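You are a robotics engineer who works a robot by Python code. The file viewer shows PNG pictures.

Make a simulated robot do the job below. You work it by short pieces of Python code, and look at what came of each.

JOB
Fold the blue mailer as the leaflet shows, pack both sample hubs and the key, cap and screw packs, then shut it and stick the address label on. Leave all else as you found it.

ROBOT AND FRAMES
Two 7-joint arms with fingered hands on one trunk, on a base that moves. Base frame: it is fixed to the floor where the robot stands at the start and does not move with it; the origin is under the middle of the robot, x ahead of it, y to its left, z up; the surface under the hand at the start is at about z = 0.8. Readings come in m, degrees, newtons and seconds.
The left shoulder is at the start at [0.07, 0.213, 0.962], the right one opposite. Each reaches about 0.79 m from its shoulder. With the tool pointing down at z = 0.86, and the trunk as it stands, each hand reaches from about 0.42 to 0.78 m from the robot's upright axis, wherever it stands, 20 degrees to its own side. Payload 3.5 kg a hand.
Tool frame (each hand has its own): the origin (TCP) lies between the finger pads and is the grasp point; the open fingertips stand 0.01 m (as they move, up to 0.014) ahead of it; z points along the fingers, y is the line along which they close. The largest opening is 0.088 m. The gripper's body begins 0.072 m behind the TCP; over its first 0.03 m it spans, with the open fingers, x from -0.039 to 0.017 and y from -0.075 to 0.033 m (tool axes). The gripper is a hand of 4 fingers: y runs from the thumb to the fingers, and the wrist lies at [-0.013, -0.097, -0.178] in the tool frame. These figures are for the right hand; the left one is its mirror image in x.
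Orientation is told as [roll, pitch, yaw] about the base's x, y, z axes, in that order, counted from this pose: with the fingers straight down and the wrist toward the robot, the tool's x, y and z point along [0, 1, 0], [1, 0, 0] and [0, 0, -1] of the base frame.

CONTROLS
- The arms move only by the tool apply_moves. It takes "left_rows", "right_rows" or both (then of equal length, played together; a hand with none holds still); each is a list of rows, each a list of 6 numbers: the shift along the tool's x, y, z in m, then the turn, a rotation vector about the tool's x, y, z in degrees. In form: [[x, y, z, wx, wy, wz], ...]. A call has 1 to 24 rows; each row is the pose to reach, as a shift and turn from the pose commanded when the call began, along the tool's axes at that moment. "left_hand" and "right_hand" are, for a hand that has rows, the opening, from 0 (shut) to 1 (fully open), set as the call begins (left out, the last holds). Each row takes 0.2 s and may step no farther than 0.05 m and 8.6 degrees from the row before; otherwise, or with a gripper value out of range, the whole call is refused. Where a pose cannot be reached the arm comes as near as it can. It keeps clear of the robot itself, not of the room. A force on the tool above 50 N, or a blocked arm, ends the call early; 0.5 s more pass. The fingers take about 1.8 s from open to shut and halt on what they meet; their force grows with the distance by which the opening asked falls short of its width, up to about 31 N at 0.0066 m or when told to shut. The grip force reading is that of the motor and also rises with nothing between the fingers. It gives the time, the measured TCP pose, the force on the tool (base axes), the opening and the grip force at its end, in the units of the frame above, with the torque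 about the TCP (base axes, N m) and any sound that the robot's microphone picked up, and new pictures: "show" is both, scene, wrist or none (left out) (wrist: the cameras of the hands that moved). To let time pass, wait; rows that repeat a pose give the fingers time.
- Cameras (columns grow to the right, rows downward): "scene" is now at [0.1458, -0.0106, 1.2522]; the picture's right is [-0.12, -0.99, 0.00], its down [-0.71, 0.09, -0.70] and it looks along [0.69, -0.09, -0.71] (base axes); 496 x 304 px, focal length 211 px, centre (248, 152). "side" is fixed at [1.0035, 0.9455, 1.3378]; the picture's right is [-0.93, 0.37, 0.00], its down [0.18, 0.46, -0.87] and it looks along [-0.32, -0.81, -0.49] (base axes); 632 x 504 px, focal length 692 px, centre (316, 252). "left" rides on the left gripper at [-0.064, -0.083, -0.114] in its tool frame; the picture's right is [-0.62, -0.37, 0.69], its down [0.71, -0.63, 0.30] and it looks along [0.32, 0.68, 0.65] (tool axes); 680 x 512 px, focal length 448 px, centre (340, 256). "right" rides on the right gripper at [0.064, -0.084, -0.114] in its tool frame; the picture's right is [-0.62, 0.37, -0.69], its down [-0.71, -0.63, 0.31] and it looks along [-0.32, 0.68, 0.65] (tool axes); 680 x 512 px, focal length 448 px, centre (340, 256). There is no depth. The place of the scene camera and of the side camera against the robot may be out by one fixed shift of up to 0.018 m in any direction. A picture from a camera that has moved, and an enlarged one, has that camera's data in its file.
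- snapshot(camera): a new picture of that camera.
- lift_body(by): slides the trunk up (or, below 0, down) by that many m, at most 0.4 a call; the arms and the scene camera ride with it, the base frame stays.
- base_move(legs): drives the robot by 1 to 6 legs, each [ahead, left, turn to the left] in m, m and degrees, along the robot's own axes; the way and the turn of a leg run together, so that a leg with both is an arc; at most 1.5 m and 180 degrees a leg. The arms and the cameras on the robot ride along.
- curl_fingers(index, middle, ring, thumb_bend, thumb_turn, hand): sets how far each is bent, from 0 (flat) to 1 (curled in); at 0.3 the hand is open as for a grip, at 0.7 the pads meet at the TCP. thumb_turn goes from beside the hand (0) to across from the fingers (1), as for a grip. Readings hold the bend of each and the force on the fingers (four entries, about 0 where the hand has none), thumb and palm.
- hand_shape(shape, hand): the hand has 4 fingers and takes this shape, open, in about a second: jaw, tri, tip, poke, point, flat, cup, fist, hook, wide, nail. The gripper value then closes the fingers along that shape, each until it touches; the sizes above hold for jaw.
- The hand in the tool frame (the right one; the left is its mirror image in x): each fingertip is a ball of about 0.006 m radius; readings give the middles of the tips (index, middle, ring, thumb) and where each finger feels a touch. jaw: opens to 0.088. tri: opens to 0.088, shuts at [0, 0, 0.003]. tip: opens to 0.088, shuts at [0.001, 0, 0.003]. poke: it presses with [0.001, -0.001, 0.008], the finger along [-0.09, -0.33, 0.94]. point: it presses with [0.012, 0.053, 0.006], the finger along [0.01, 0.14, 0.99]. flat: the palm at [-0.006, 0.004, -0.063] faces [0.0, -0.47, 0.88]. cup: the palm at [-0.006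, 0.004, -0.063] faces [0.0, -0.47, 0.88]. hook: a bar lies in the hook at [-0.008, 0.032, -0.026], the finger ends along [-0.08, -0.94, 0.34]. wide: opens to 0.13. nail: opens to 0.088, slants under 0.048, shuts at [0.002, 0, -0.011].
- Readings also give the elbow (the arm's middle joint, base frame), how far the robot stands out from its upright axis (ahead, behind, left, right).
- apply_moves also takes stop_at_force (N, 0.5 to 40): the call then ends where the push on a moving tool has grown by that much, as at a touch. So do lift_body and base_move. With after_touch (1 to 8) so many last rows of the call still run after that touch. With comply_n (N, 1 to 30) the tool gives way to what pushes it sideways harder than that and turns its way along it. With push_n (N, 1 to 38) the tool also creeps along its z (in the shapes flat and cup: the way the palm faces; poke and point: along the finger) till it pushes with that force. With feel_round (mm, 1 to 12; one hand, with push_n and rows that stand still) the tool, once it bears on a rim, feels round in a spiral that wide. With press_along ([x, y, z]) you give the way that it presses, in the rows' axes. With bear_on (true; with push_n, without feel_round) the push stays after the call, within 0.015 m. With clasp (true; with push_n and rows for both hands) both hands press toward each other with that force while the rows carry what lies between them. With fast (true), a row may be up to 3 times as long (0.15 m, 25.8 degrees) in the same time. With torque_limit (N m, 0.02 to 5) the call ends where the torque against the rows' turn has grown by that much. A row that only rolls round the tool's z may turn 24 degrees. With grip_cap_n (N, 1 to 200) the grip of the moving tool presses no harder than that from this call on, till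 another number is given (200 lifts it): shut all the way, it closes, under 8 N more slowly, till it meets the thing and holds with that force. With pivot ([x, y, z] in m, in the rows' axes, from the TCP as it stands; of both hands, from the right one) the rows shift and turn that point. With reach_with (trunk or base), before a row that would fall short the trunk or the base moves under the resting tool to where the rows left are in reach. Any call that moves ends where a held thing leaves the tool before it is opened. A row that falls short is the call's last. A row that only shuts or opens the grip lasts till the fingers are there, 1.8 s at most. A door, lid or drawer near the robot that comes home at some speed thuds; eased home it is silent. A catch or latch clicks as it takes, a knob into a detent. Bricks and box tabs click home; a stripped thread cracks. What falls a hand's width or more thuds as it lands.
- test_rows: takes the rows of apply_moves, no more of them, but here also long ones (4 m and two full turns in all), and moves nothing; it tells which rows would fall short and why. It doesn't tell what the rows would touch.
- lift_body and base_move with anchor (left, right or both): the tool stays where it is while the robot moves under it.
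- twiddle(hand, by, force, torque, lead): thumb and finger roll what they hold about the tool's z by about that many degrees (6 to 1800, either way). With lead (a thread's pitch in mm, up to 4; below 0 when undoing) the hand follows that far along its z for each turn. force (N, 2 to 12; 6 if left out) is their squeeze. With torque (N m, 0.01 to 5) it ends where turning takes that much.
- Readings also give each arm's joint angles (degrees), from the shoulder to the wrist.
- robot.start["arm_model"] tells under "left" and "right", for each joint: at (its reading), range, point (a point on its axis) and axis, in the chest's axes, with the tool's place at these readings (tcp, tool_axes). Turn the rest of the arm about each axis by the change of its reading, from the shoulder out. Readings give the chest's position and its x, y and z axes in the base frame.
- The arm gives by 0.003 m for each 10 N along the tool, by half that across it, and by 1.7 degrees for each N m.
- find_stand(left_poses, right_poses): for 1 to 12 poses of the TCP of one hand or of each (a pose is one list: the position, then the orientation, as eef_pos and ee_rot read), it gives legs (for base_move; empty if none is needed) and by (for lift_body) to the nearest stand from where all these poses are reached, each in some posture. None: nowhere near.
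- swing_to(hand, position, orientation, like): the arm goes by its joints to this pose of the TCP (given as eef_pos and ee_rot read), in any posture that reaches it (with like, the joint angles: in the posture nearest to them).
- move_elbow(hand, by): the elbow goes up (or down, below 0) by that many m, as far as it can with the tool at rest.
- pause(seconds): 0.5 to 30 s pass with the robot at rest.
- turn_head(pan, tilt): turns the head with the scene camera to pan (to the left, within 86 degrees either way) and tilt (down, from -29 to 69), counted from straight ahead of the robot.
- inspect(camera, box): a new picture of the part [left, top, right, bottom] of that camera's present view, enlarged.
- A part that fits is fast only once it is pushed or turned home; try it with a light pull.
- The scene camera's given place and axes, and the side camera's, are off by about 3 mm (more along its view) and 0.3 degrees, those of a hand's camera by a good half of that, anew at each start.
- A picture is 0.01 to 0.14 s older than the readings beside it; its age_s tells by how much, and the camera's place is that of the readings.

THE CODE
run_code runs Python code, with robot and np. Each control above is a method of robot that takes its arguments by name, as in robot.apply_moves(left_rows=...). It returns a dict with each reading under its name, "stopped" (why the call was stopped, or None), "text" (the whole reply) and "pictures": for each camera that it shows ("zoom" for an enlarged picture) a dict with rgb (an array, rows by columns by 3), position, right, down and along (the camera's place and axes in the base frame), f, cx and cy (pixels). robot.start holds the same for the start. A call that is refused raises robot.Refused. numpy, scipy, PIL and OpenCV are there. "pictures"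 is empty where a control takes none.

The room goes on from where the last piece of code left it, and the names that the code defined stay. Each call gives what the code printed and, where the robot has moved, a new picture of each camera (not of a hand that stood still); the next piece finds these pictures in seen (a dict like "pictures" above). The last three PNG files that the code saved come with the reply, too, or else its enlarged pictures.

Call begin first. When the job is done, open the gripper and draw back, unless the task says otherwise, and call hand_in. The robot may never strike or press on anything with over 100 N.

Request:
begin()

```text
The code runs in /workdir/runs/start0.
clock: 0.0
left_eef_pos: [0.4645, 0.2692, 1.0876]
left_ee_rot: [0.0, 0.0, 0.1]
left_contact_force: [-1.6, -0.5, 0.0]
left_torque: [0.01, 0.01, -0.02]
left_finger_gap: 0.0875
left_grasp_force: 0.1
left_shape: jaw
left_bend: [0.3, 0.3, 0.3, 0.3, 0.97]
left_finger forces: [0.1, 0.0, 0.1, 0.0, 0.0, 0.0]
left_fingertips: [[-0.0059, 0.0491, 0.0025], [0.009, 0.0498, 0.0028], [0.0229, 0.0505, 0.0], [-0.0014, -0.0497, -0.0002]]
left_joint angles: [169.9, 35.2, 46.4, 89.7, 74.7, -33.7, -44.2]
left_elbow: [0.1311, 0.366, 1.2092]
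right_eef_pos: [0.5435, -0.1401, 1.0164]
right_ee_rot: [-0.1, 0.1, 0.1]
right_contact_force: [0.9, 0.1, 0.8]
right_torque: [-0.01, 0.03, 0.0]
right_finger_gap: 0.0873
right_grasp_force: 0.1
right_shape: jaw
right_bend: [0.3, 0.3, 0.3, 0.3, 0.97]
right_finger forces: [0.0, 0.0, 0.0, 0.0, 0.1, 0.0]
right_fingertips: [[0.0054, 0.0489, 0.0016], [-0.0094, 0.05, 0.0034], [-0.0231, 0.0503, 0.0007], [0.0005, -0.0495, 0.0016]]
right_joint angles: [169.1, -9.0, 0.5, 93.4, -7.2, -38.0, 11.5]
right_elbow: [0.1506, -0.1671, 1.2435]
trunk travel left (down, up): [-0.525, 0.315]
robot x, y, heading: [0.0008, 0.0007, 0.2]
stands out: [0.608, 0.265, 0.445, 0.273]
chest position: [0.0034, 0.001, 0.9622]
chest axes: [[1.0, 0.0, -0.0024], [0.0, 1.0, -0.0008], [0.0024, 0.0008, 1.0]]
head pan, tilt: [-7.1, 45.5]
at 0 s; pictures: scene, right, left, side
```

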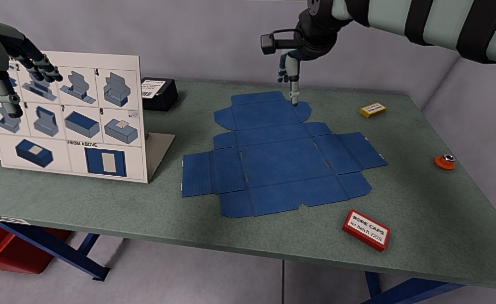

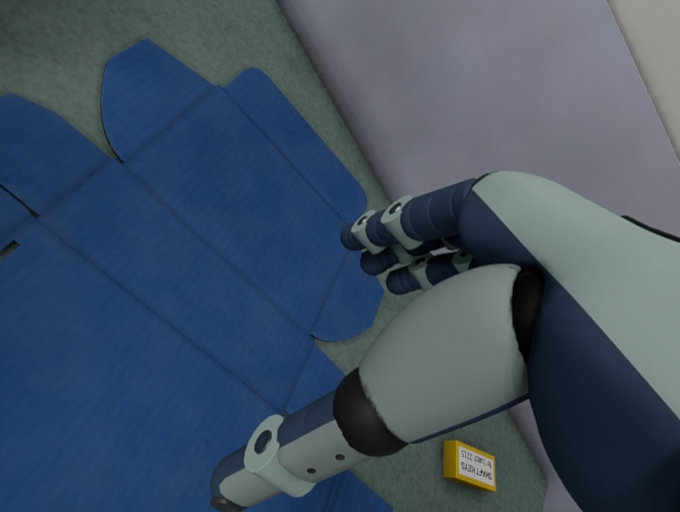

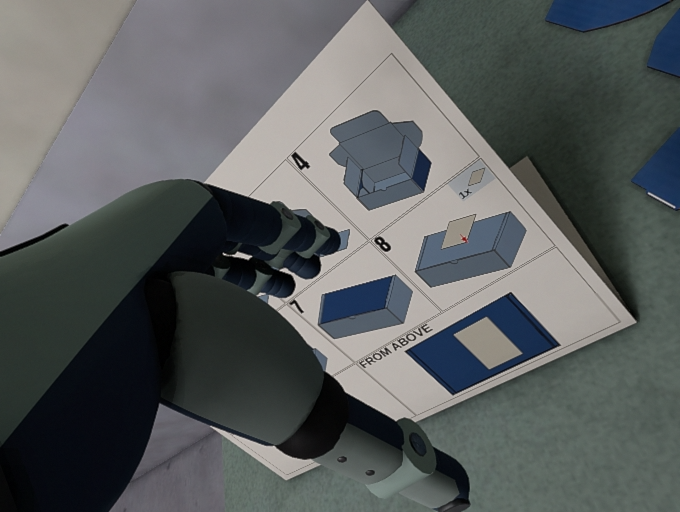

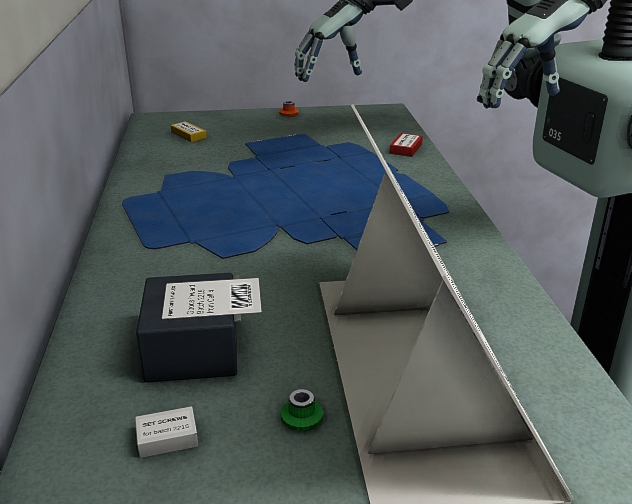

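```python
print(robot.start.keys())
print(robot.start['arm_model'])
r=robot.turn_head(pan=35,tilt=30)
print(r['text'])
```

```text
dict_keys(['stopped', 'text', 'clock', 'left_eef_pos', 'left_ee_rot', 'left_contact_force', 'left_torque', 'left_finger_gap', 'left_grasp_force', 'left_shape', 'left_bend', 'left_finger forces', 'left_fingertips', 'left_joint angles', 'left_elbow', 'right_eef_pos', 'right_ee_rot', 'right_contact_force', 'right_torque', 'right_finger_gap', 'right_grasp_force', 'right_shape', 'right_bend', 'right_finger forces', 'right_fingertips', 'right_joint angles', 'right_elbow', 'trunk travel left (down, up)', 'robot x, y, heading', 'stands out', 'chest position', 'chest axes', 'head pan, tilt', 'pictures', 'arm_model'])
{'left': {'at': [169.86, 35.19, 46.39, 89.73, 74.66, -33.7, -44.16], 'range': [[-66.0, 170.0], [-23.0, 147.0], [-147.0, 147.0], [2.0, 144.0], [-84.0, 84.0], [-115.0, 115.0], [-172.0, 172.0]], 'point': [[0.0677, 0.1446, 0.0004], [0.0677, 0.2121, 0.0005], [0.0803, 0.2631, 0.0718], [0.1313, 0.3648, 0.2465], [0.3021, 0.251, 0.335], [0.3614, 0.2791, 0.3046], [0.3947, 0.2792, 0.2608]], 'axis': [[0.0, -1.0, -0.0008], [-0.9848, -0.0001, 0.1737], [-0.142, -0.5756, -0.8053], [0.644, 0.5642, -0.5168], [0.1385, 0.5784, 0.8039], [0.5553, -0.7175, 0.4205], [-0.6054, -0.002, 0.7959]], 'slides': [False, False, False, False, False, False, False], 'tcp': [0.4591, 0.2669, 0.1272], 'tool_axes': [[-0.0011, 1.0, 0.0017], [1.0, 0.0011, 0.0045], [0.0045, 0.0017, -1.0]]}, 'right': {'at': [169.14, -9.04, 0.51, 93.41, -7.18, -38.04, 11.5], 'range': [[-66.0, 170.0], [-23.0, 147.0], [-147.0, 147.0], [2.0, 144.0], [-84.0, 84.0], [-115.0, 115.0], [-172.0, 172.0]], 'point': [[0.0677, -0.1462, 0.0002], [0.0677, -0.2137, 0.0001], [0.084, -0.1998, 0.0861], [0.1503, -0.1673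, 0.2811], [0.3722, -0.1628, 0.2545], [0.4414, -0.1539, 0.2356], [0.4747, -0.1539, 0.1918]], 'axis': [[0.0, -1.0, -0.0008], [0.9825, 0.0002, -0.1861], [0.1838, 0.1564, 0.9704], [-0.0381, 0.9876, -0.152], [-0.242, -0.1567, -0.9576], [0.159, -0.9799, 0.1202], [0.6048, 0.0004, -0.7964]], 'slides': [False, False, False, False, False, False, False], 'tcp': [0.5389, -0.1412, 0.0581], 'tool_axes': [[-0.0002, 1.0, 0.0004], [1.0, 0.0002, 0.0037], [0.0037, 0.0004, -1.0]]}}
clock: 1.5
left_eef_pos: [0.4645, 0.2693, 1.0878]
left_ee_rot: [0.0, 0.1, 0.1]
left_contact_force: [0.8, 0.9, 0.1]
left_torque: [-0.02, -0.03, -0.02]
left_finger_gap: 0.0875
left_grasp_force: 0.1
left_shape: jaw
left_bend: [0.3, 0.3, 0.3, 0.3, 0.97]
left_finger forces: [0.0, 0.0, 0.1, 0.1, 0.0, 0.1]
left_fingertips: [[-0.0059, 0.0491, 0.0025], [0.009, 0.0498, 0.0028], [0.0229, 0.0505, 0.0], [-0.0014, -0.0497, -0.0002]]
left_joint angles: [169.8, 35.1, 46.4, 89.6, 74.7, -33.8, -44.2]
left_elbow: [0.1311, 0.366, 1.2092]
right_eef_pos: [0.5434, -0.1403, 1.0163]
right_ee_rot: [-0.1, 0.1, 0.1]
right_contact_force: [0.3, 1.3, -0.1]
right_torque: [0.01, -0.01, -0.04]
right_finger_gap: 0.0873
right_grasp_force: 0.0
right_shape: jaw
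right_bend: [0.3, 0.3, 0.3, 0.3, 0.97]
right_finger forces: [0.0, 0.1, 0.0, 0.0, 0.0, 0.0]
right_fingertips: [[0.0054, 0.0489, 0.0016], [-0.0094, 0.05, 0.0034], [-0.0231, 0.0503, 0.0007], [0.0005, -0.0495, 0.0016]]
right_joint angles: [169.1, -9.1, 0.5, 93.4, -7.2, -38.1, 11.5]
right_elbow: [0.1506, -0.1671, 1.2435]
trunk travel left (down, up): [-0.525, 0.315]
robot x, y, heading: [0.0008, 0.0007, 0.2]
stands out: [0.608, 0.265, 0.445, 0.273]
chest position: [0.0034, 0.001, 0.9622]
chest axes: [[1.0, 0.0, -0.0024], [0.0, 1.0, -0.0008], [0.0024, 0.0008, 1.0]]
head pan, tilt: [35.1, 30.1]
at 1 s; pictures: scene, side
```

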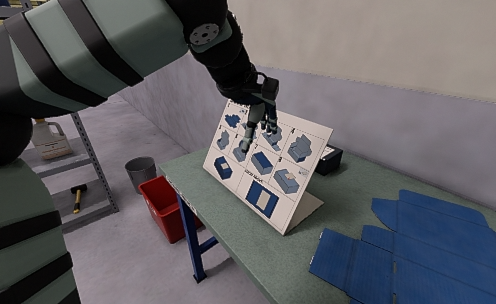

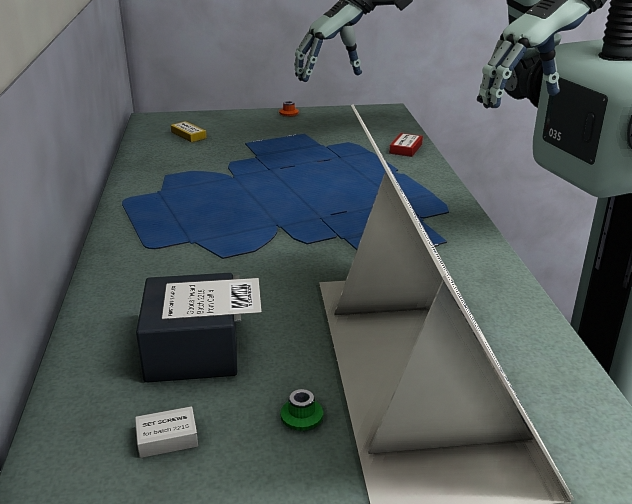

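```python
from scipy.spatial.transform import Rotation as Rot, Slerp
from PIL import Image, ImageDraw
import cv2, time
np.set_printoptions(precision=4,suppress=True,linewidth=160)
R0=np.array([[0,1,0],[1,0,0],[0,0,-1.]])
def rpy2R(r): return Rot.from_euler('xyz',r,degrees=True).as_matrix()@R0
def R2rpy(R): return Rot.from_matrix(R@R0.T).as_euler('xyz',degrees=True)
S={}
def upd(r):
    for k,v in r.items():
        if k not in('pictures','text'): S[k]=v
    return r
upd(r)
def pose(h): return np.array(S[h+'_eef_pos'],float), rpy2R(S[h+'_ee_rot'])
def brief(r,hs=('left','right')):
    print('t',r.get('clock'),'stopped:',r.get('stopped'))
    for h in hs:
        print(' ',h,r[h+'_eef_pos'],r[h+'_ee_rot'],'F',r[h+'_contact_force'],'gap',r[h+'_finger_gap'],'ff',r.get(h+'_finger forces'),'q',r[h+'_joint angles'])
    ex=[l for l in r['text'].split('\n') if not any(l.startswith(k) for k in ('left_','right_','clock','trunk travel','robot x','stands out','chest','head pan'))]
    print('  ',' | '.join(ex))
def savepic(p,name,scale=1):
    im=Image.fromarray(p['rgb'])
    if scale!=1: im=im.resize((int(im.width*scale),int(im.height*scale)),Image.LANCZOS)
    im.save(name)
r=upd(robot.apply_moves(left_rows=[[0.02*i,-0.01*i,-0.025*i,0,0,0] for i in range(1,7)]))
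brief(r)
z=robot.inspect(camera='scene',box=[195,90,345,240])
print(z['text'][-300:]); print({k:v for k,v in z['pictures']['zoom'].items() if k!='rgb'}, z['pictures']['zoom']['rgb'].shape)
```

```text
t 3.0 stopped: None
  left [0.4526, 0.2957, 1.1201] [0.0, 0.1, 0.0] F [-0.2, 0.2, -0.2] gap 0.0875 ff [0.0, 0.0, 0.1, 0.0, 0.0, 0.1] q [170.6, 33.9, 46.7, 78.9, 82.6, -37.0, -56.3]
  right [0.5433, -0.1403, 1.0164] [-0.1, 0.1, 0.1] F [-0.1, 0.6, -0.1] gap 0.0873 ff [0.0, 0.0, 0.0, 0.0, 0.0, 0.0] q [169.1, -9.0, 0.5, 93.3, -7.2, -38.2, 11.5]
   left hand out of reach, approached as far as the arm can: row 2 (row 2: joint 1, 5 at its end (1 is at the shoulder); short by 0.02 m and 0.0 degrees) | left joints allow a turn about the tool's z of: [100.0, 0.0]
2.03 times; it has an f, cx and cy of its own
{'position': array([0.1397, 0.062 , 1.2788]), 'right': array([ 0.5745, -0.8185, -0.0006]), 'down': array([-0.4119, -0.2884, -0.8644]), 'along': array([ 0.7074,  0.4968, -0.5028]), 'f': 427.4, 'cx': 203.4, 'cy': 125.7, 'age_s': 0.02} (304, 496, 3)
at 3 s; pictures: scene, left, side, 005_zoom.png
```

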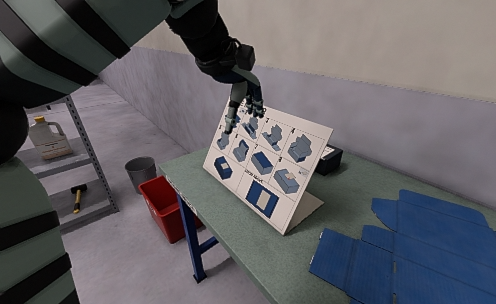

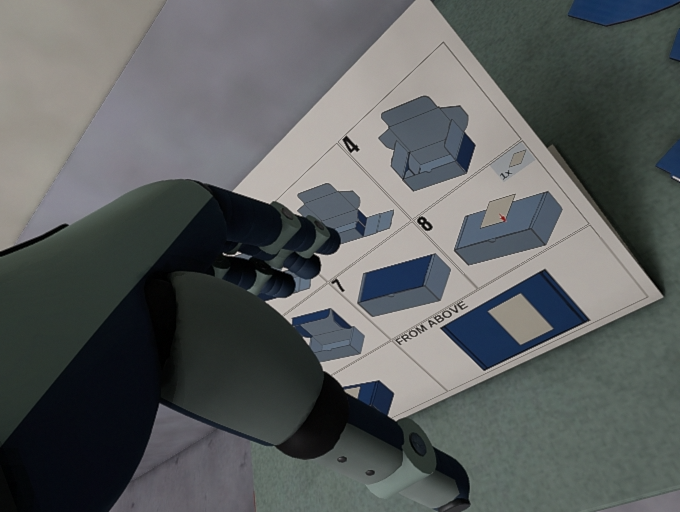

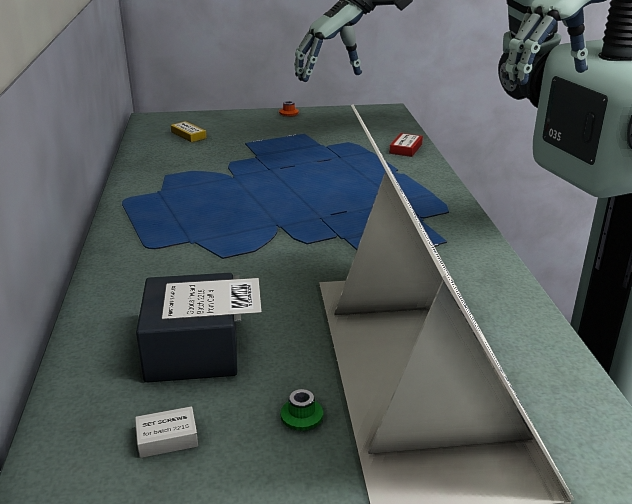

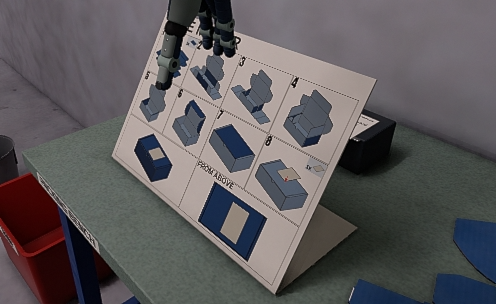

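```python
def mkrows(p0,R0_,wps,step=0.03,ang=7.0):
    """wps list of (p,R) -> list of abs poses"""
    out=[];p,R=p0,R0_
    for (q,Q) in wps:
        q=np.array(q,float)
        d=np.linalg.norm(q-p); rv=Rot.from_matrix(R.T@Q).as_rotvec(); a=np.degrees(np.linalg.norm(rv))
        n=max(1,int(np.ceil(max(d/step,a/ang)-1e-6)))
        for i in range(1,n+1):
            out.append((p+(q-p)*i/n, R@Rot.from_rotvec(rv*i/n).as_matrix()))
        p,R=q,Q
    return out
def rel(p0,R,poses):
    return [list(map(float,np.r_[R.T@(p-p0),np.degrees(Rot.from_matrix(R.T@Q).as_rotvec())])) for p,Q in poses]
def test(h,wps):
    p,R=pose(h)
    t=robot.test_rows(**{h+'_rows':rel(p,R,[(np.array(a,float),b) for a,b in wps])})
    return t['text']
p,R=pose('left')
print(test('left',[([0.45,0.55,1.12],R)]))
print(test('left',[([0.40,0.60,1.10],rpy2R([0,0,30]))]))
print(test('left',[([0.35,0.55,1.10],rpy2R([0,-30,0]))]))
```

```text
left hand would fall short: row 1 (row 1: joint 1, 5 at its end (1 is at the shoulder); short by 0.254 m and 0.0 degrees; another posture of the arm reaches the last pose; with reach_with the robot looks for a place from which the rows are in reach)
left fingertips at the last pose, as now bent (base frame): [[0.496, 0.545, 1.12], [0.497, 0.559, 1.119], [0.497, 0.573, 1.122], [0.397, 0.55, 1.121]]
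left hand would fall short: row 1 (row 1: joint 1, 5 at its end (1 is at the shoulder); short by 0.309 m and 30.0 degrees; another posture of the arm reaches the last pose; with reach_with the robot looks for a place from which the rows are in reach)
left fingertips at the last pose, as now bent (base frame): [[0.442, 0.62, 1.1], [0.436, 0.633, 1.099], [0.429, 0.645, 1.102], [0.354, 0.575, 1.101]]
left hand would fall short: row 1 (row 1: joint 1, 5 at its end (1 is at the shoulder); short by 0.275 m and 30.0 degrees; another posture of the arm reaches the last pose; with reach_with the robot looks for a place from which the rows are in reach)
left fingertips at the last pose, as now bent (base frame): [[0.391, 0.545, 1.125], [0.392, 0.559, 1.124], [0.391, 0.573, 1.127], [0.305, 0.55, 1.076]]
at 3 s; pictures: scene, side
```

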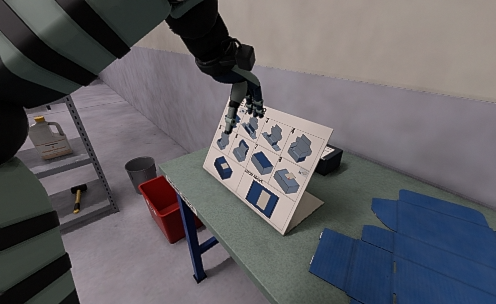

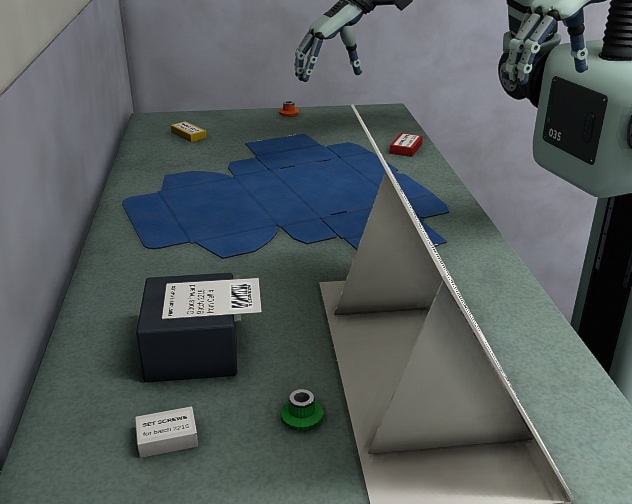

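```python
r=upd(robot.lift_body(by=0.15)); brief(r)
r=upd(robot.turn_head(pan=38,tilt=42))
z=robot.inspect(camera='scene',box=[170,90,350,230])
```

```text
t 5.4 stopped: None
  left [0.4532, 0.2967, 1.2689] [-0.1, 0.1, 0.1] F [0.2, -0.2, -0.7] gap 0.0875 ff [0.0, 0.0, 0.0, 0.0, 0.0, 0.1] q [169.7, 34.1, 48.2, 78.0, 83.9, -36.2, -57.0]
  right [0.5448, -0.1388, 1.1672] [-0.1, 0.2, 0.1] F [-0.2, -0.3, 0.5] gap 0.0873 ff [0.0, 0.1, 0.0, 0.0, 0.0, 0.0] q [169.1, -9.2, 0.4, 93.3, -7.4, -38.2, 11.6]
at 7 s; pictures: scene, right, left, side, 013_zoom.png
```

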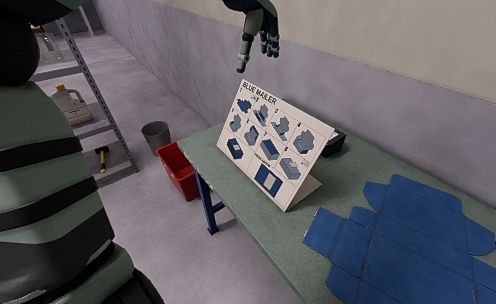

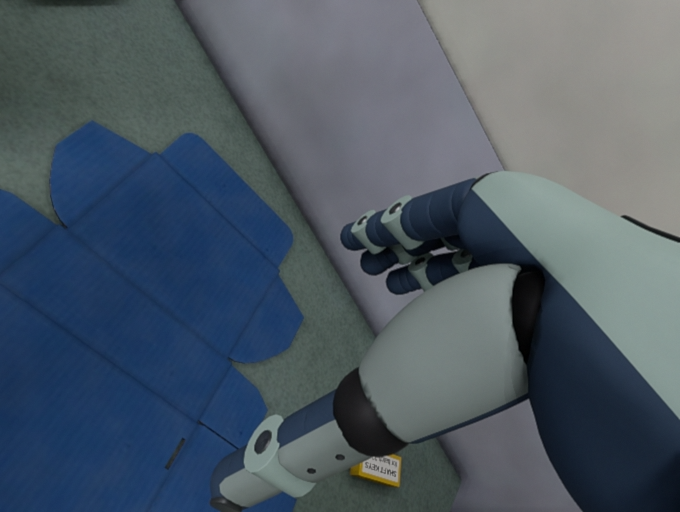

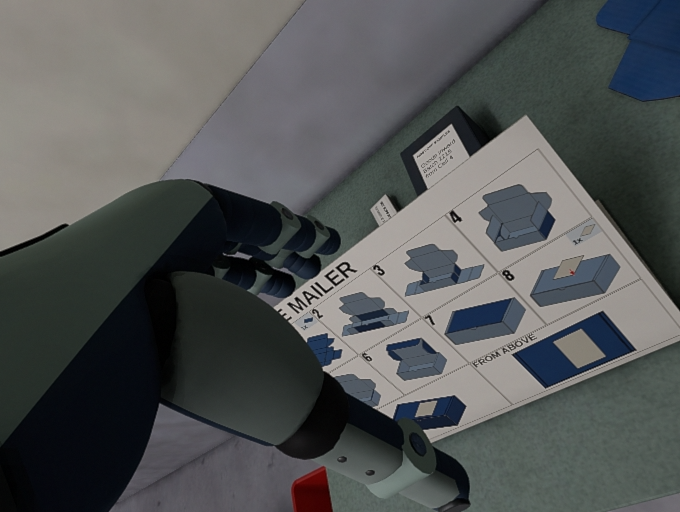

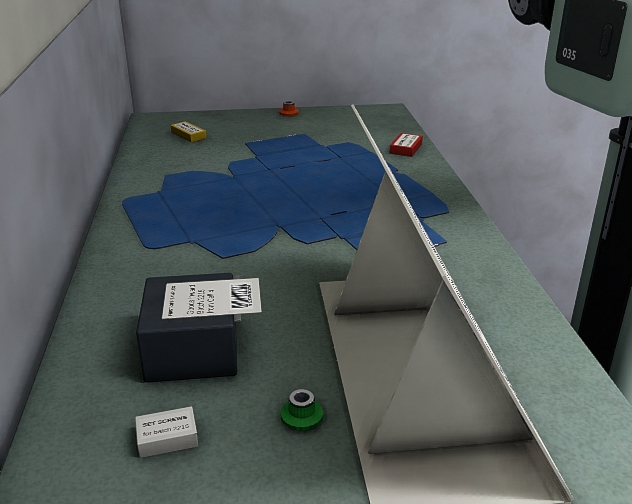

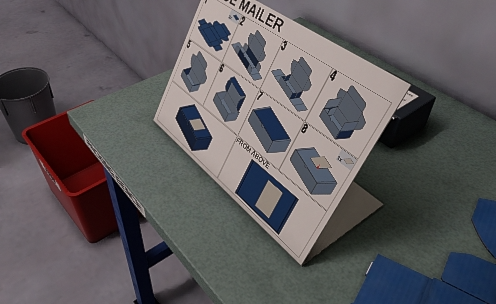

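```python
def zoom(cam,box,name=None,rot=0):
    z=robot.inspect(camera=cam,box=[int(b) for b in box])['pictures']['zoom']
    if name:
        im=Image.fromarray(z['rgb'])
        if rot: im=im.rotate(rot,resample=Image.BICUBIC,expand=True)
        im.save(name)
    return z
z1=zoom('left',[440,165,640,315],'a.png',-30)
z2=zoom('left',[330,230,500,360],'b.png',-25)
z3=zoom('left',[370,280,540,410],'c.png',-25)
```

```text
at 7 s; pictures: a.png, b.png, c.png
```

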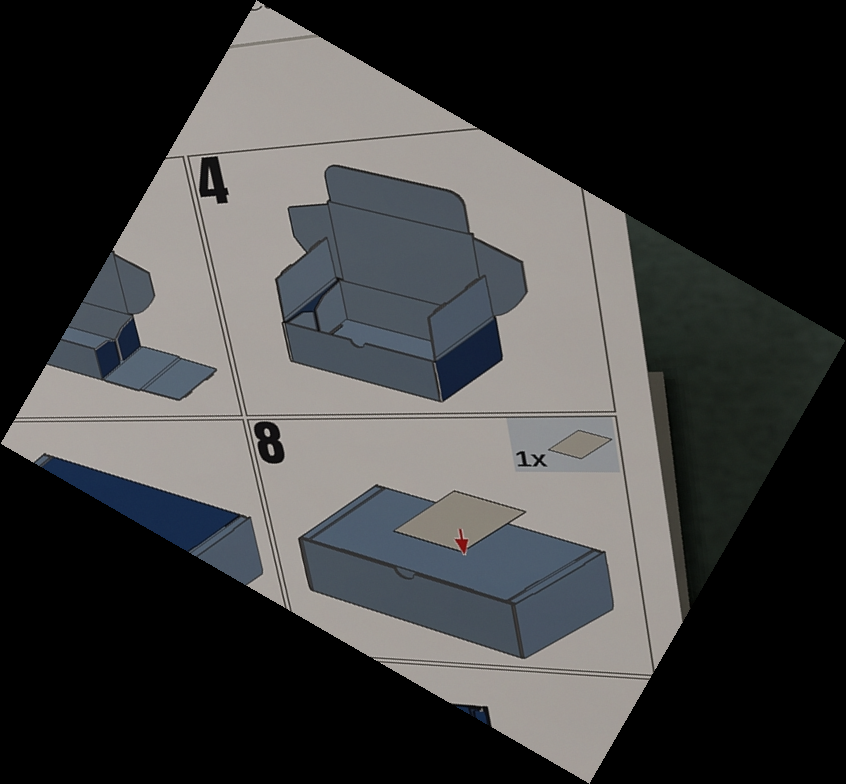

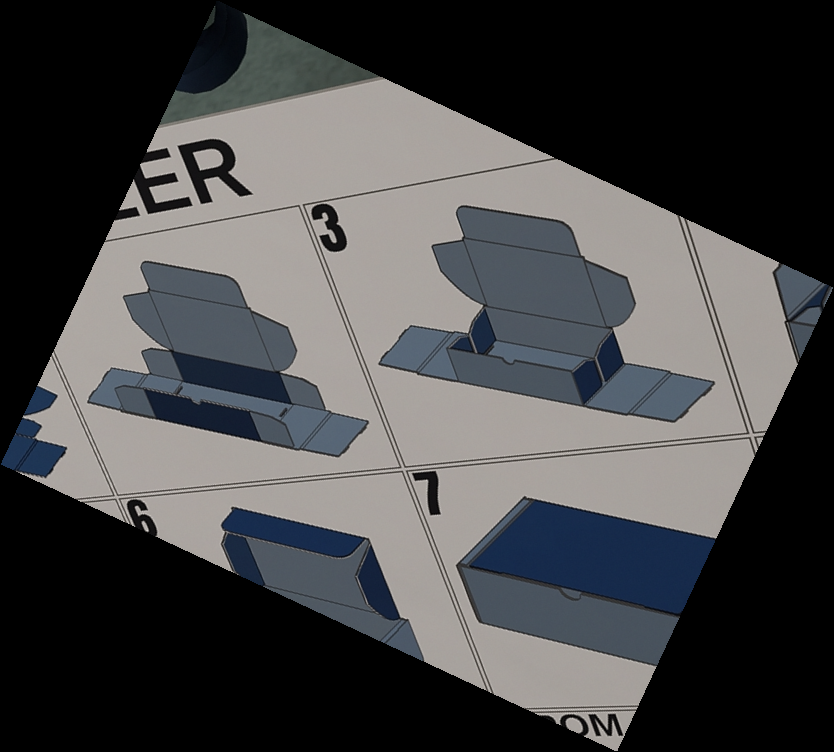

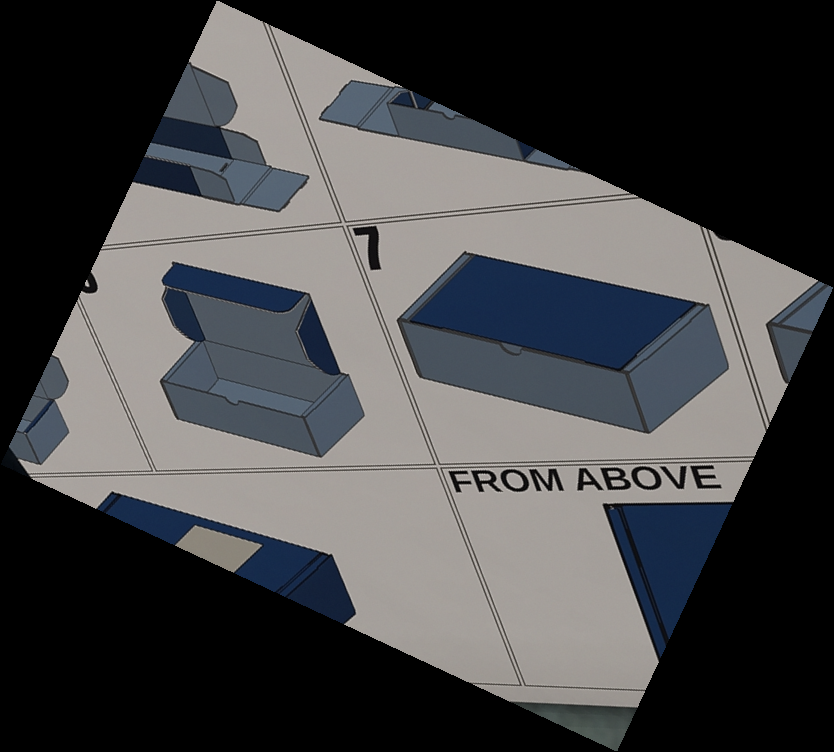

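```python
z1=zoom('scene',[222,88,282,138],'a.png',20)
z2=zoom('left',[490,290,660,410],'b.png',-25)
r=upd(robot.turn_head(pan=-12,tilt=58))
z3=zoom('scene',[100,40,400,250],'c.png')
```

```text
at 8 s; pictures: scene, side, a.png, b.png, c.png
```

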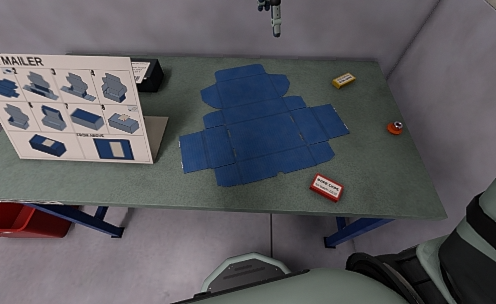

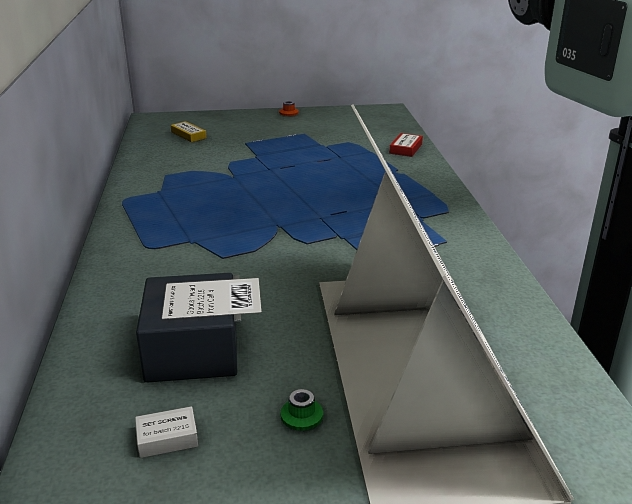

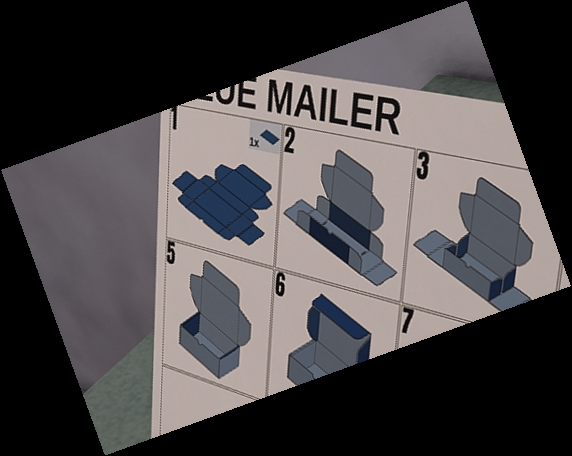

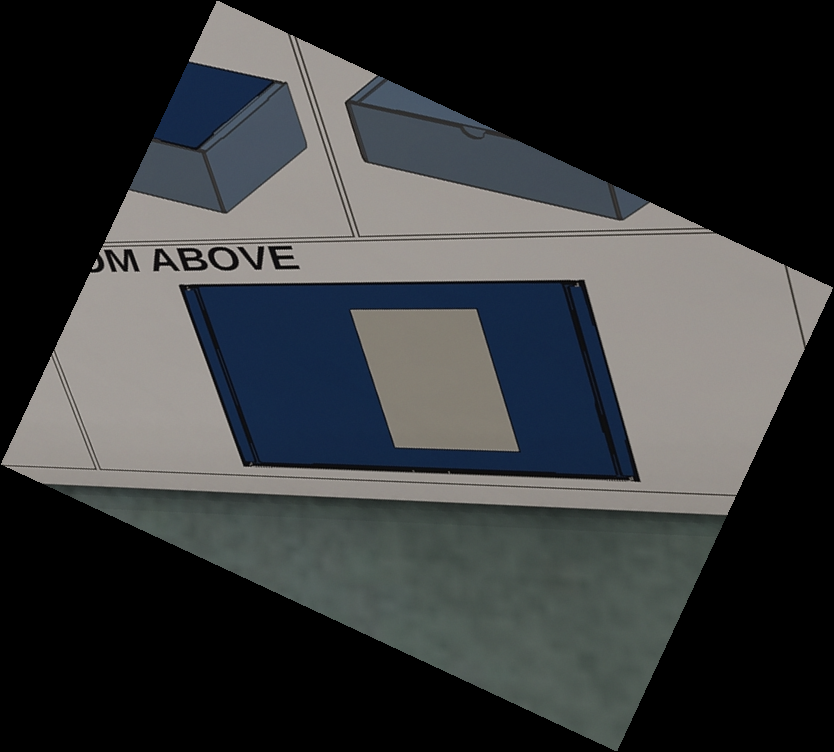

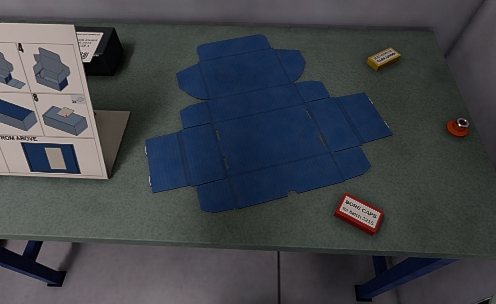

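```python
def proj(pic,P):
    P=np.asarray(P,float); d=P-pic['position']
    z=d@pic['along']
    return np.stack([pic['cx']+pic['f']*(d@pic['right'])/z, pic['cy']+pic['f']*(d@pic['down'])/z],-1)
def ray(pic,u,v):
    d=pic['along']+pic['right']*(u-pic['cx'])/pic['f']+pic['down']*(v-pic['cy'])/pic['f']
    return np.array(pic['position']), d/np.linalg.norm(d)
def onz(pic,u,v,z):
    o,d=ray(pic,u,v); return o+d*(z-o[2])/d[2]
def tri(*obs):
    A=np.zeros((3,3));b=np.zeros(3);rs=[]
    for pic,u,v in obs:
        o,d=ray(pic,u,v);M=np.eye(3)-np.outer(d,d);A+=M;b+=M@o;rs.append((o,M))
    P=np.linalg.solve(A,b)
    return P,[float(np.linalg.norm(M@(P-o))) for o,M in rs]
def ortho(pics,xr,yr,z,res=0.0005,grid=0.05,name=None,gain=1.0):
    # image: up=+x, left=+y
    H=int((xr[1]-xr[0])/res);W=int((yr[1]-yr[0])/res)
    X=xr[1]-(np.arange(H)+.5)*res;Y=yr[1]-(np.arange(W)+.5)*res
    P=np.stack([X[:,None]+0*Y[None,:],0*X[:,None]+Y[None,:],np.full((H,W),z)],-1)
    out=np.zeros((H,W,3),np.uint8)
    for pic in pics:
        uv=proj(pic,P).astype(np.float32)-0.5
        h,w=pic['rgb'].shape[:2]
        m=(uv[...,0]>=0)&(uv[...,0]<w-1)&(uv[...,1]>=0)&(uv[...,1]<h-1)&(((P-pic['position'])@pic['along'])>0)
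        im=cv2.remap(pic['rgb'],uv[...,0],uv[...,1],cv2.INTER_CUBIC)
        out[m]=im[m]
    out=np.clip(out*gain,0,255).astype(np.uint8)
    im=Image.fromarray(out);d=ImageDraw.Draw(im)
    if grid:
        for x in np.arange(np.ceil(xr[0]/grid)*grid,xr[1],grid):
            v=(xr[1]-x)/res; d.text((2,v-5),'%.2f'%x,fill=(255,255,0))
            for y in np.arange(np.ceil(yr[0]/grid)*grid,yr[1],grid):
                u=(yr[1]-y)/res; d.line([u-3,v,u+3,v],fill=(255,255,0));d.line([u,v-3,u,v+3],fill=(255,255,0))
        for y in np.arange(np.ceil(yr[0]/grid)*grid,yr[1],grid):
            u=(yr[1]-y)/res; d.text((u-12,2),'%.2f'%y,fill=(255,255,0))
    if name: im.save(name)
    return im
tiles=[]
for u in (170,260):
    for v in (55,100,145):
        tiles.append(zoom('scene',[u,v,u+100,v+61]))
im=ortho(tiles,(0.30,0.90),(-0.42,0.18),0.80,res=0.0005,name='a.png',gain=1.6)
pr=robot.snapshot(camera='right')['pictures']['right']
im=ortho([pr],(0.30,0.90),(-0.42,0.18),0.80,res=0.0005,name='b.png',gain=1.4)
```

```text
at 8 s; pictures: a.png, b.png
```

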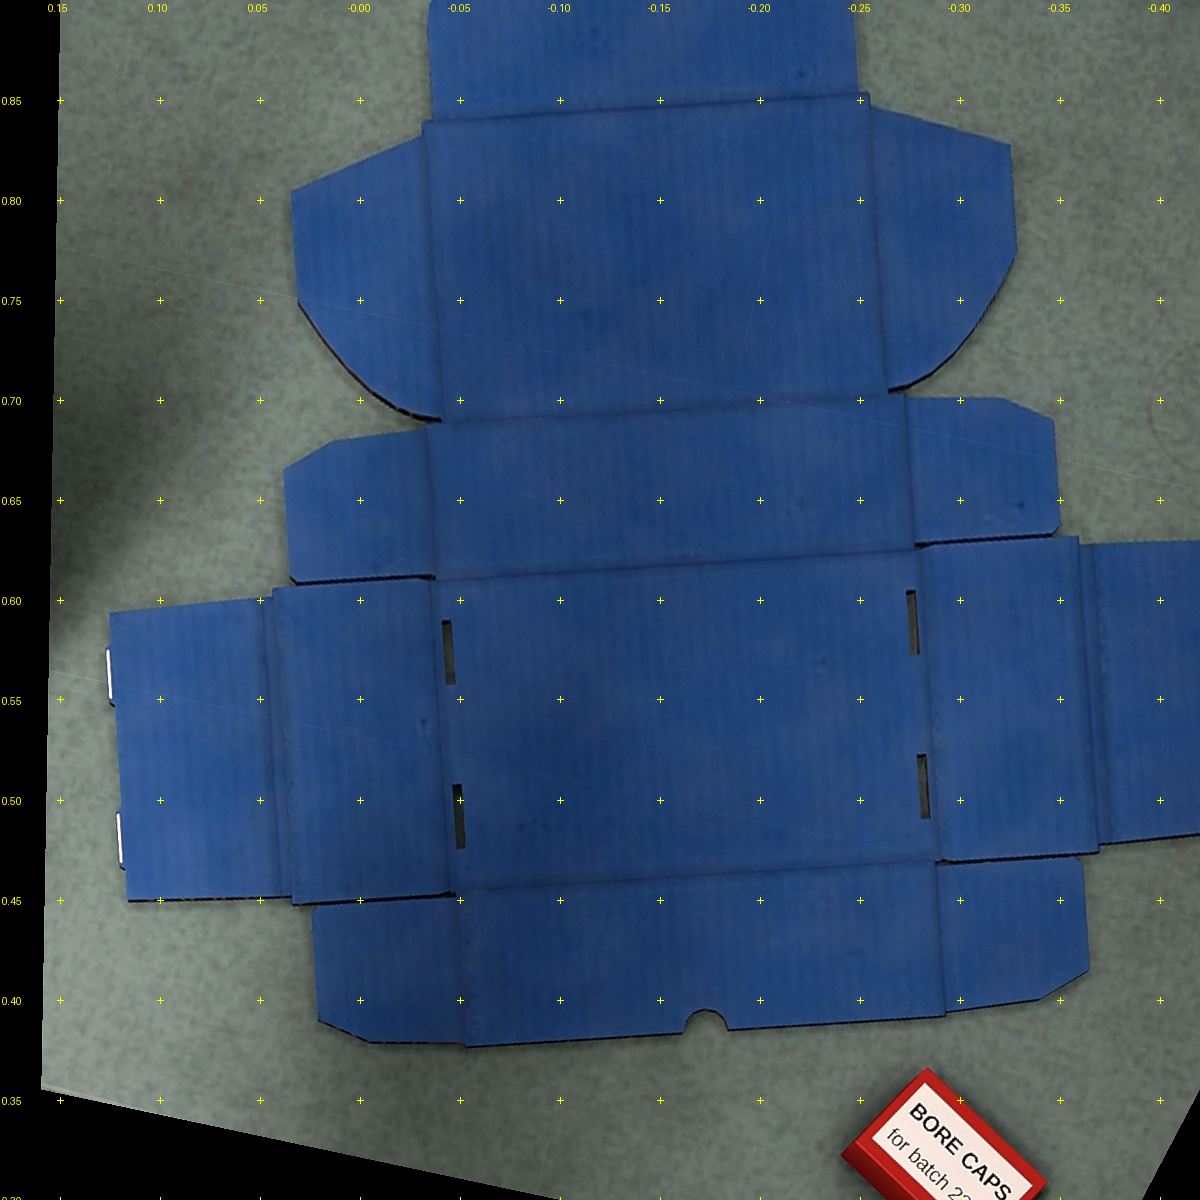

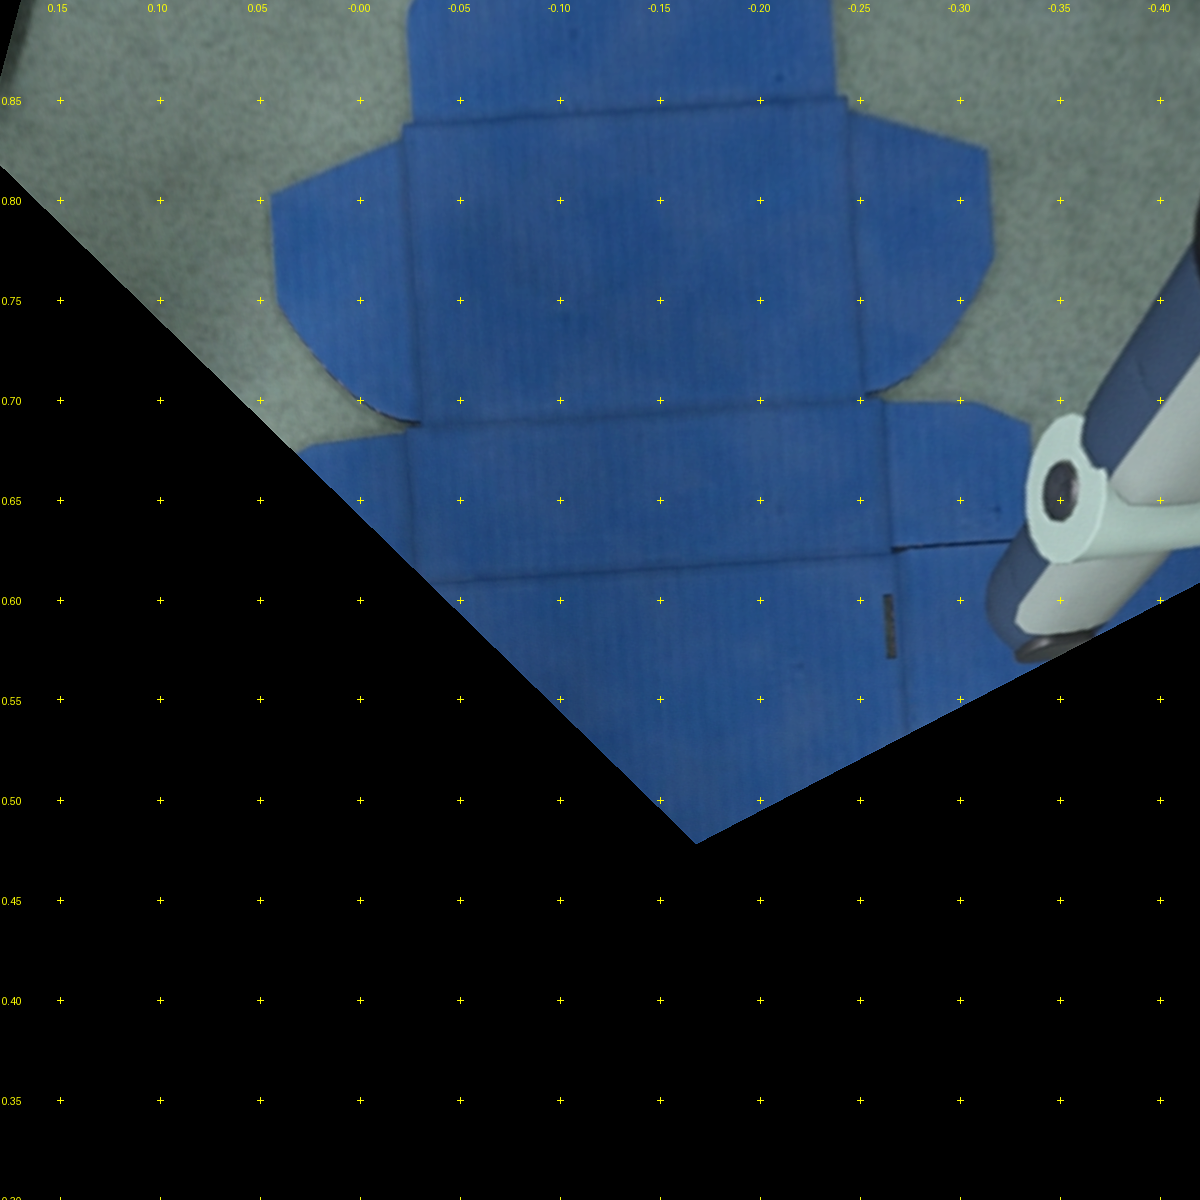

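```python
tiles2=[zoom('scene',[u,v,u+160,v+98]) for u in (120,280) for v in (45,135)]
im=ortho(tiles2+tiles,(0.20,1.02),(-0.80,0.30),0.80,res=0.0009,name='a.png',gain=1.5)
z=zoom('side',[110,160,290,270],'b.png')
z=zoom('side',[280,120,460,260],'c.png')
```

```text
at 8 s; pictures: a.png, b.png, c.png
```

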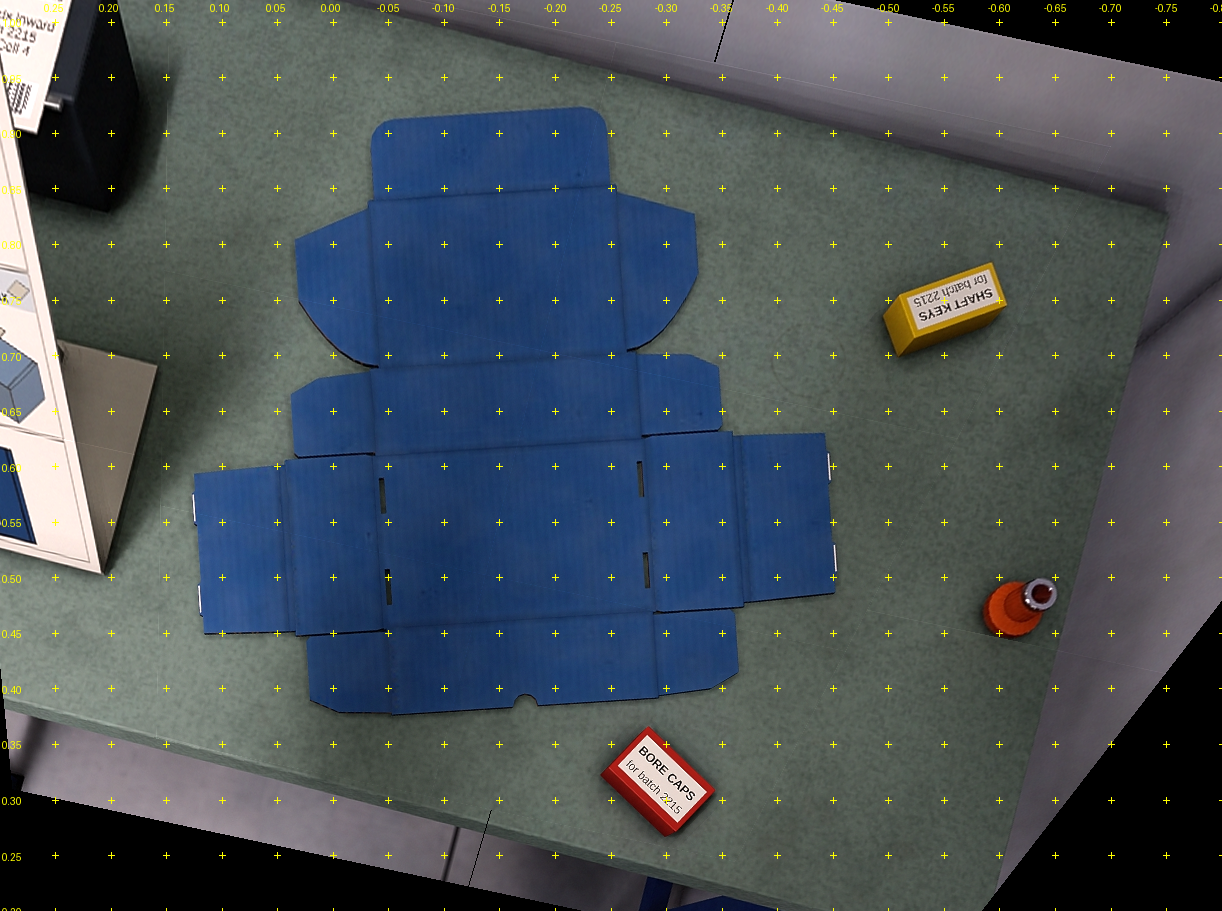

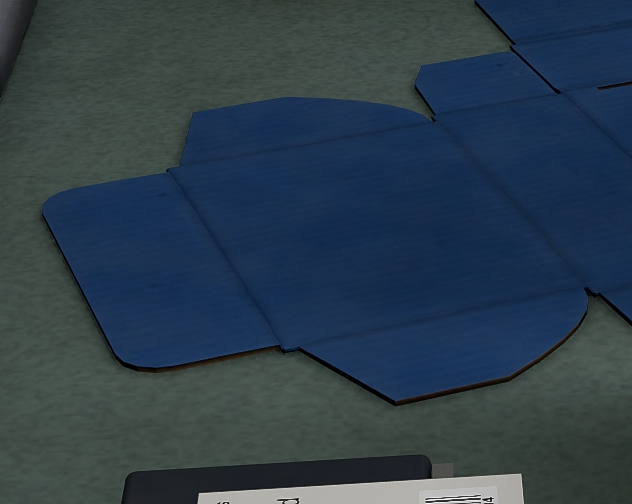

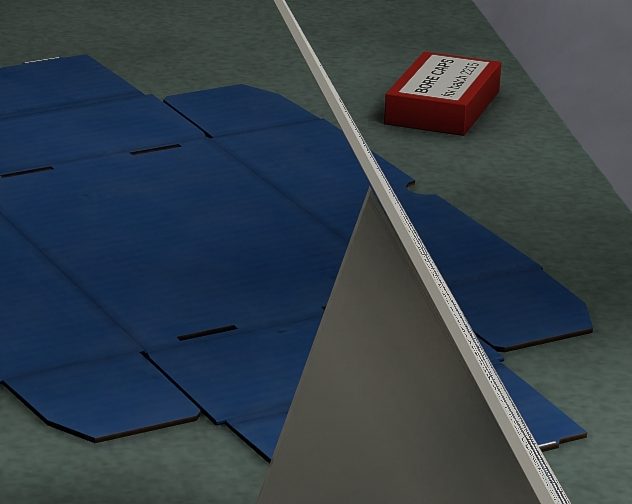

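```python
AM=robot.start['arm_model']
from scipy.optimize import least_squares
def rotm(a,t):
    a=np.asarray(a,float);a=a/np.linalg.norm(a);K=np.array([[0,-a[2],a[1]],[a[2],0,-a[0]],[-a[1],a[0],0]])
    return np.eye(3)+np.sin(t)*K+(1-np.cos(t))*K@K
def fk_chest(h,q):
    m=AM[h];R=np.eye(3);t=np.zeros(3);pts=[];axs=[]
    for i in range(7):
        p=np.array(m['point'][i]);Ri=rotm(m['axis'][i],np.radians(q[i]-m['at'][i]))
        pts.append(R@p+t);axs.append(R@np.array(m['axis'][i]))
        t=R@(p-Ri@p)+t;R=R@Ri
    return R@np.array(m['tcp'])+t,R@np.array(m['tool_axes']).T,np.array(pts),np.array(axs)
def chest(): return np.array(S['chest position']),np.array(S['chest axes']).T
def fk(h,q,ch=None):
    c,C=ch or chest();p,R,pts,axs=fk_chest(h,q);return c+C@p,C@R,c+pts@C.T,axs@C.T
def ik(h,p,R,q0,ch=None,marg=4,w=0.002,iters=60):
    rg=np.array(AM[h]['range']);lo=rg[:,0]+marg;hi=rg[:,1]-marg
    q=np.clip(np.array(q0,float),lo,hi);p=np.array(p,float)
    for it in range(iters):
        a,A,pts,axs=fk(h,q,ch)
        e=np.r_[p-a,0.2*Rot.from_matrix(R@A.T).as_rotvec()]
        if np.linalg.norm(e)<2e-4:break
        J=np.vstack([np.cross(axs,a-pts).T,0.2*axs.T])
        n=np.linalg.norm(e)
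        if n>0.08:e=e*0.08/n
        free=np.ones(7,bool)
        for k in range(3):
            Jf=J*free;dq=np.degrees(Jf.T@np.linalg.solve(Jf@Jf.T+4e-4*np.eye(6),e))
            bad=((q<=lo+1e-6)&(dq<0))|((q>=hi-1e-6)&(dq>0))
            if not (bad&free).any():break
            free&=~bad
        q=np.clip(q+dq,lo,hi)
    a,A,pts,axs=fk(h,q,ch)
    return q,np.linalg.norm(p-a),np.degrees(np.linalg.norm(Rot.from_matrix(R@A.T).as_rotvec()))
rng=np.random.default_rng(0)
def iks(h,p,R,ch=None,n=14):
    rg=np.array(AM[h]['range']);out=[]
    for i in range(n):
        q0=rg[:,0]+(rg[:,1]-rg[:,0])*(0.15+0.7*rng.random(7))
        q,e,a=ik(h,p,R,q0,ch)
        if e<0.002 and a<1:
            out.append((float(np.min(np.minimum(q-rg[:,0],rg[:,1]-q))),q,fk(h,q,ch)[2][3]))
    out.sort(key=lambda x:-x[0]);return out
for h in('left','right'):
    print(fk(h,S[h+'_joint angles'])[0],S[h+'_eef_pos'])
    print(fk_chest(h,np.zeros(7)))
print(S['chest position'])
for cz in (1.0,1.12,1.25):
    ch=(np.array([0,0,cz]),np.eye(3))
    for P in ([0.45,-0.1,0.81],[0.6,-0.1,0.81]):
        o=iks('right',P,R0,ch)
        print(cz,P,[(round(a),np.round(q),np.round(e,2)) for a,q,e in o[:2]])
```

```text
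[0.4505 0.2966 1.2715] [0.453, 0.2964, 1.2711]
(array([ 0.04  ,  0.2001, -0.789 ]), array([[ 0.    ,  0.8001, -0.5999],
       [ 1.    ,  0.0004,  0.0006],
       [ 0.0007, -0.5999, -0.8001]]), array([[ 0.0677,  0.1446,  0.0004],
       [ 0.0677,  0.2121,  0.0004],
       [ 0.0679,  0.2122, -0.0882],
       [ 0.0395,  0.2123, -0.2947],
       [ 0.069 ,  0.2125, -0.5162],
       [ 0.0692,  0.2126, -0.5886],
       [ 0.0693,  0.2126, -0.6436]]), array([[ 0.    , -1.    , -0.0008],
       [ 1.    ,  0.    ,  0.0024],
       [-0.0024, -0.0007,  1.    ],
       [ 0.0001,  1.0001,  0.0007],
       [ 1.    ,  0.    ,  0.0024],
       [-0.    , -1.    , -0.0008],
       [-0.0024, -0.0007,  1.    ]]))
[ 0.5418 -0.1393  1.1672] [0.5438, -0.1386, 1.1671]
(array([ 0.0399, -0.2004, -0.7893]), array([[ 0.0001,  0.8   , -0.6   ],
       [ 1.    ,  0.0005,  0.0008],
       [ 0.0009, -0.6   , -0.8   ]]), array([[ 0.0677, -0.1462,  0.0002],
       [ 0.0677, -0.2137,  0.0002],
       [ 0.0679, -0.2136, -0.0884],
       [ 0.0395, -0.2135, -0.295 ],
       [ 0.0689, -0.2132, -0.5166],
       [ 0.0691, -0.2132, -0.5889],
       [ 0.0693, -0.2132, -0.6439]]), array([[ 0.    , -1.    , -0.0008],
       [-1.    ,  0.0001, -0.0023],
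       [ 0.0023,  0.0009, -1.    ],
       [ 0.0001,  1.    ,  0.0009],
       [-1.0001,  0.0001, -0.0022],
       [-0.0001, -1.    , -0.0009],
       [ 0.0023,  0.0009, -1.    ]]))
[0.0029, 0.0017, 1.1102]
1.0 [0.45, -0.1, 0.81] [(16, array([136.,  16.,  48., 128.,  52.,  16.,  13.]), array([ 0.28, -0.28,  1.2 ])), (15, array([142.,  10.,  39., 129.,  41.,  14.,  15.]), array([ 0.26, -0.25,  1.22]))]
1.0 [0.6, -0.1, 0.81] [(33, array([126.,  10.,  39.,  90.,  39.,   1., -10.]), array([ 0.32, -0.25,  1.16])), (29, array([129.,   6.,  33.,  91.,  33.,  -1.,  -6.]), array([ 0.31, -0.23,  1.17]))]
1.12 [0.45, -0.1, 0.81] [(23, array([107.,  20.,  53., 121.,  60.,  38.,   7.]), array([ 0.35, -0.29,  1.19])), (22, array([112.,  15.,  45., 122.,  53.,  36.,  10.]), array([ 0.34, -0.27,  1.21]))]
1.12 [0.6, -0.1, 0.81] [(37, array([ 98.,  19.,  60.,  83.,  47.,  22., -27.]), array([ 0.35, -0.28,  1.15])), (36, array([ 98.,  19.,  61.,  83.,  48.,  23., -28.]), array([ 0.35, -0.29,  1.15]))]
1.25 [0.45, -0.1, 0.81] [(40, array([ 68.,  31.,  73., 104.,  43.,  58., -36.]), array([ 0.31, -0.34,  1.14])), (40, array([ 72.,  29.,  68., 104.,  43.,  57., -31.]), array([ 0.32, -0.34,  1.15]))]
1.25 [0.6, -0.1, 0.81] [(44, array([ 61.,  21.,  95.,  65.,  35.,  41., -71.]), array([ 0.32, -0.29,  1.11])), (41, array([ 73.,  18.,  72.,  65.,  35.,  32., -50.]), array([ 0.34, -0.28,  1.16]))]
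at 8 s; pictures: none, as the robot has not moved
```

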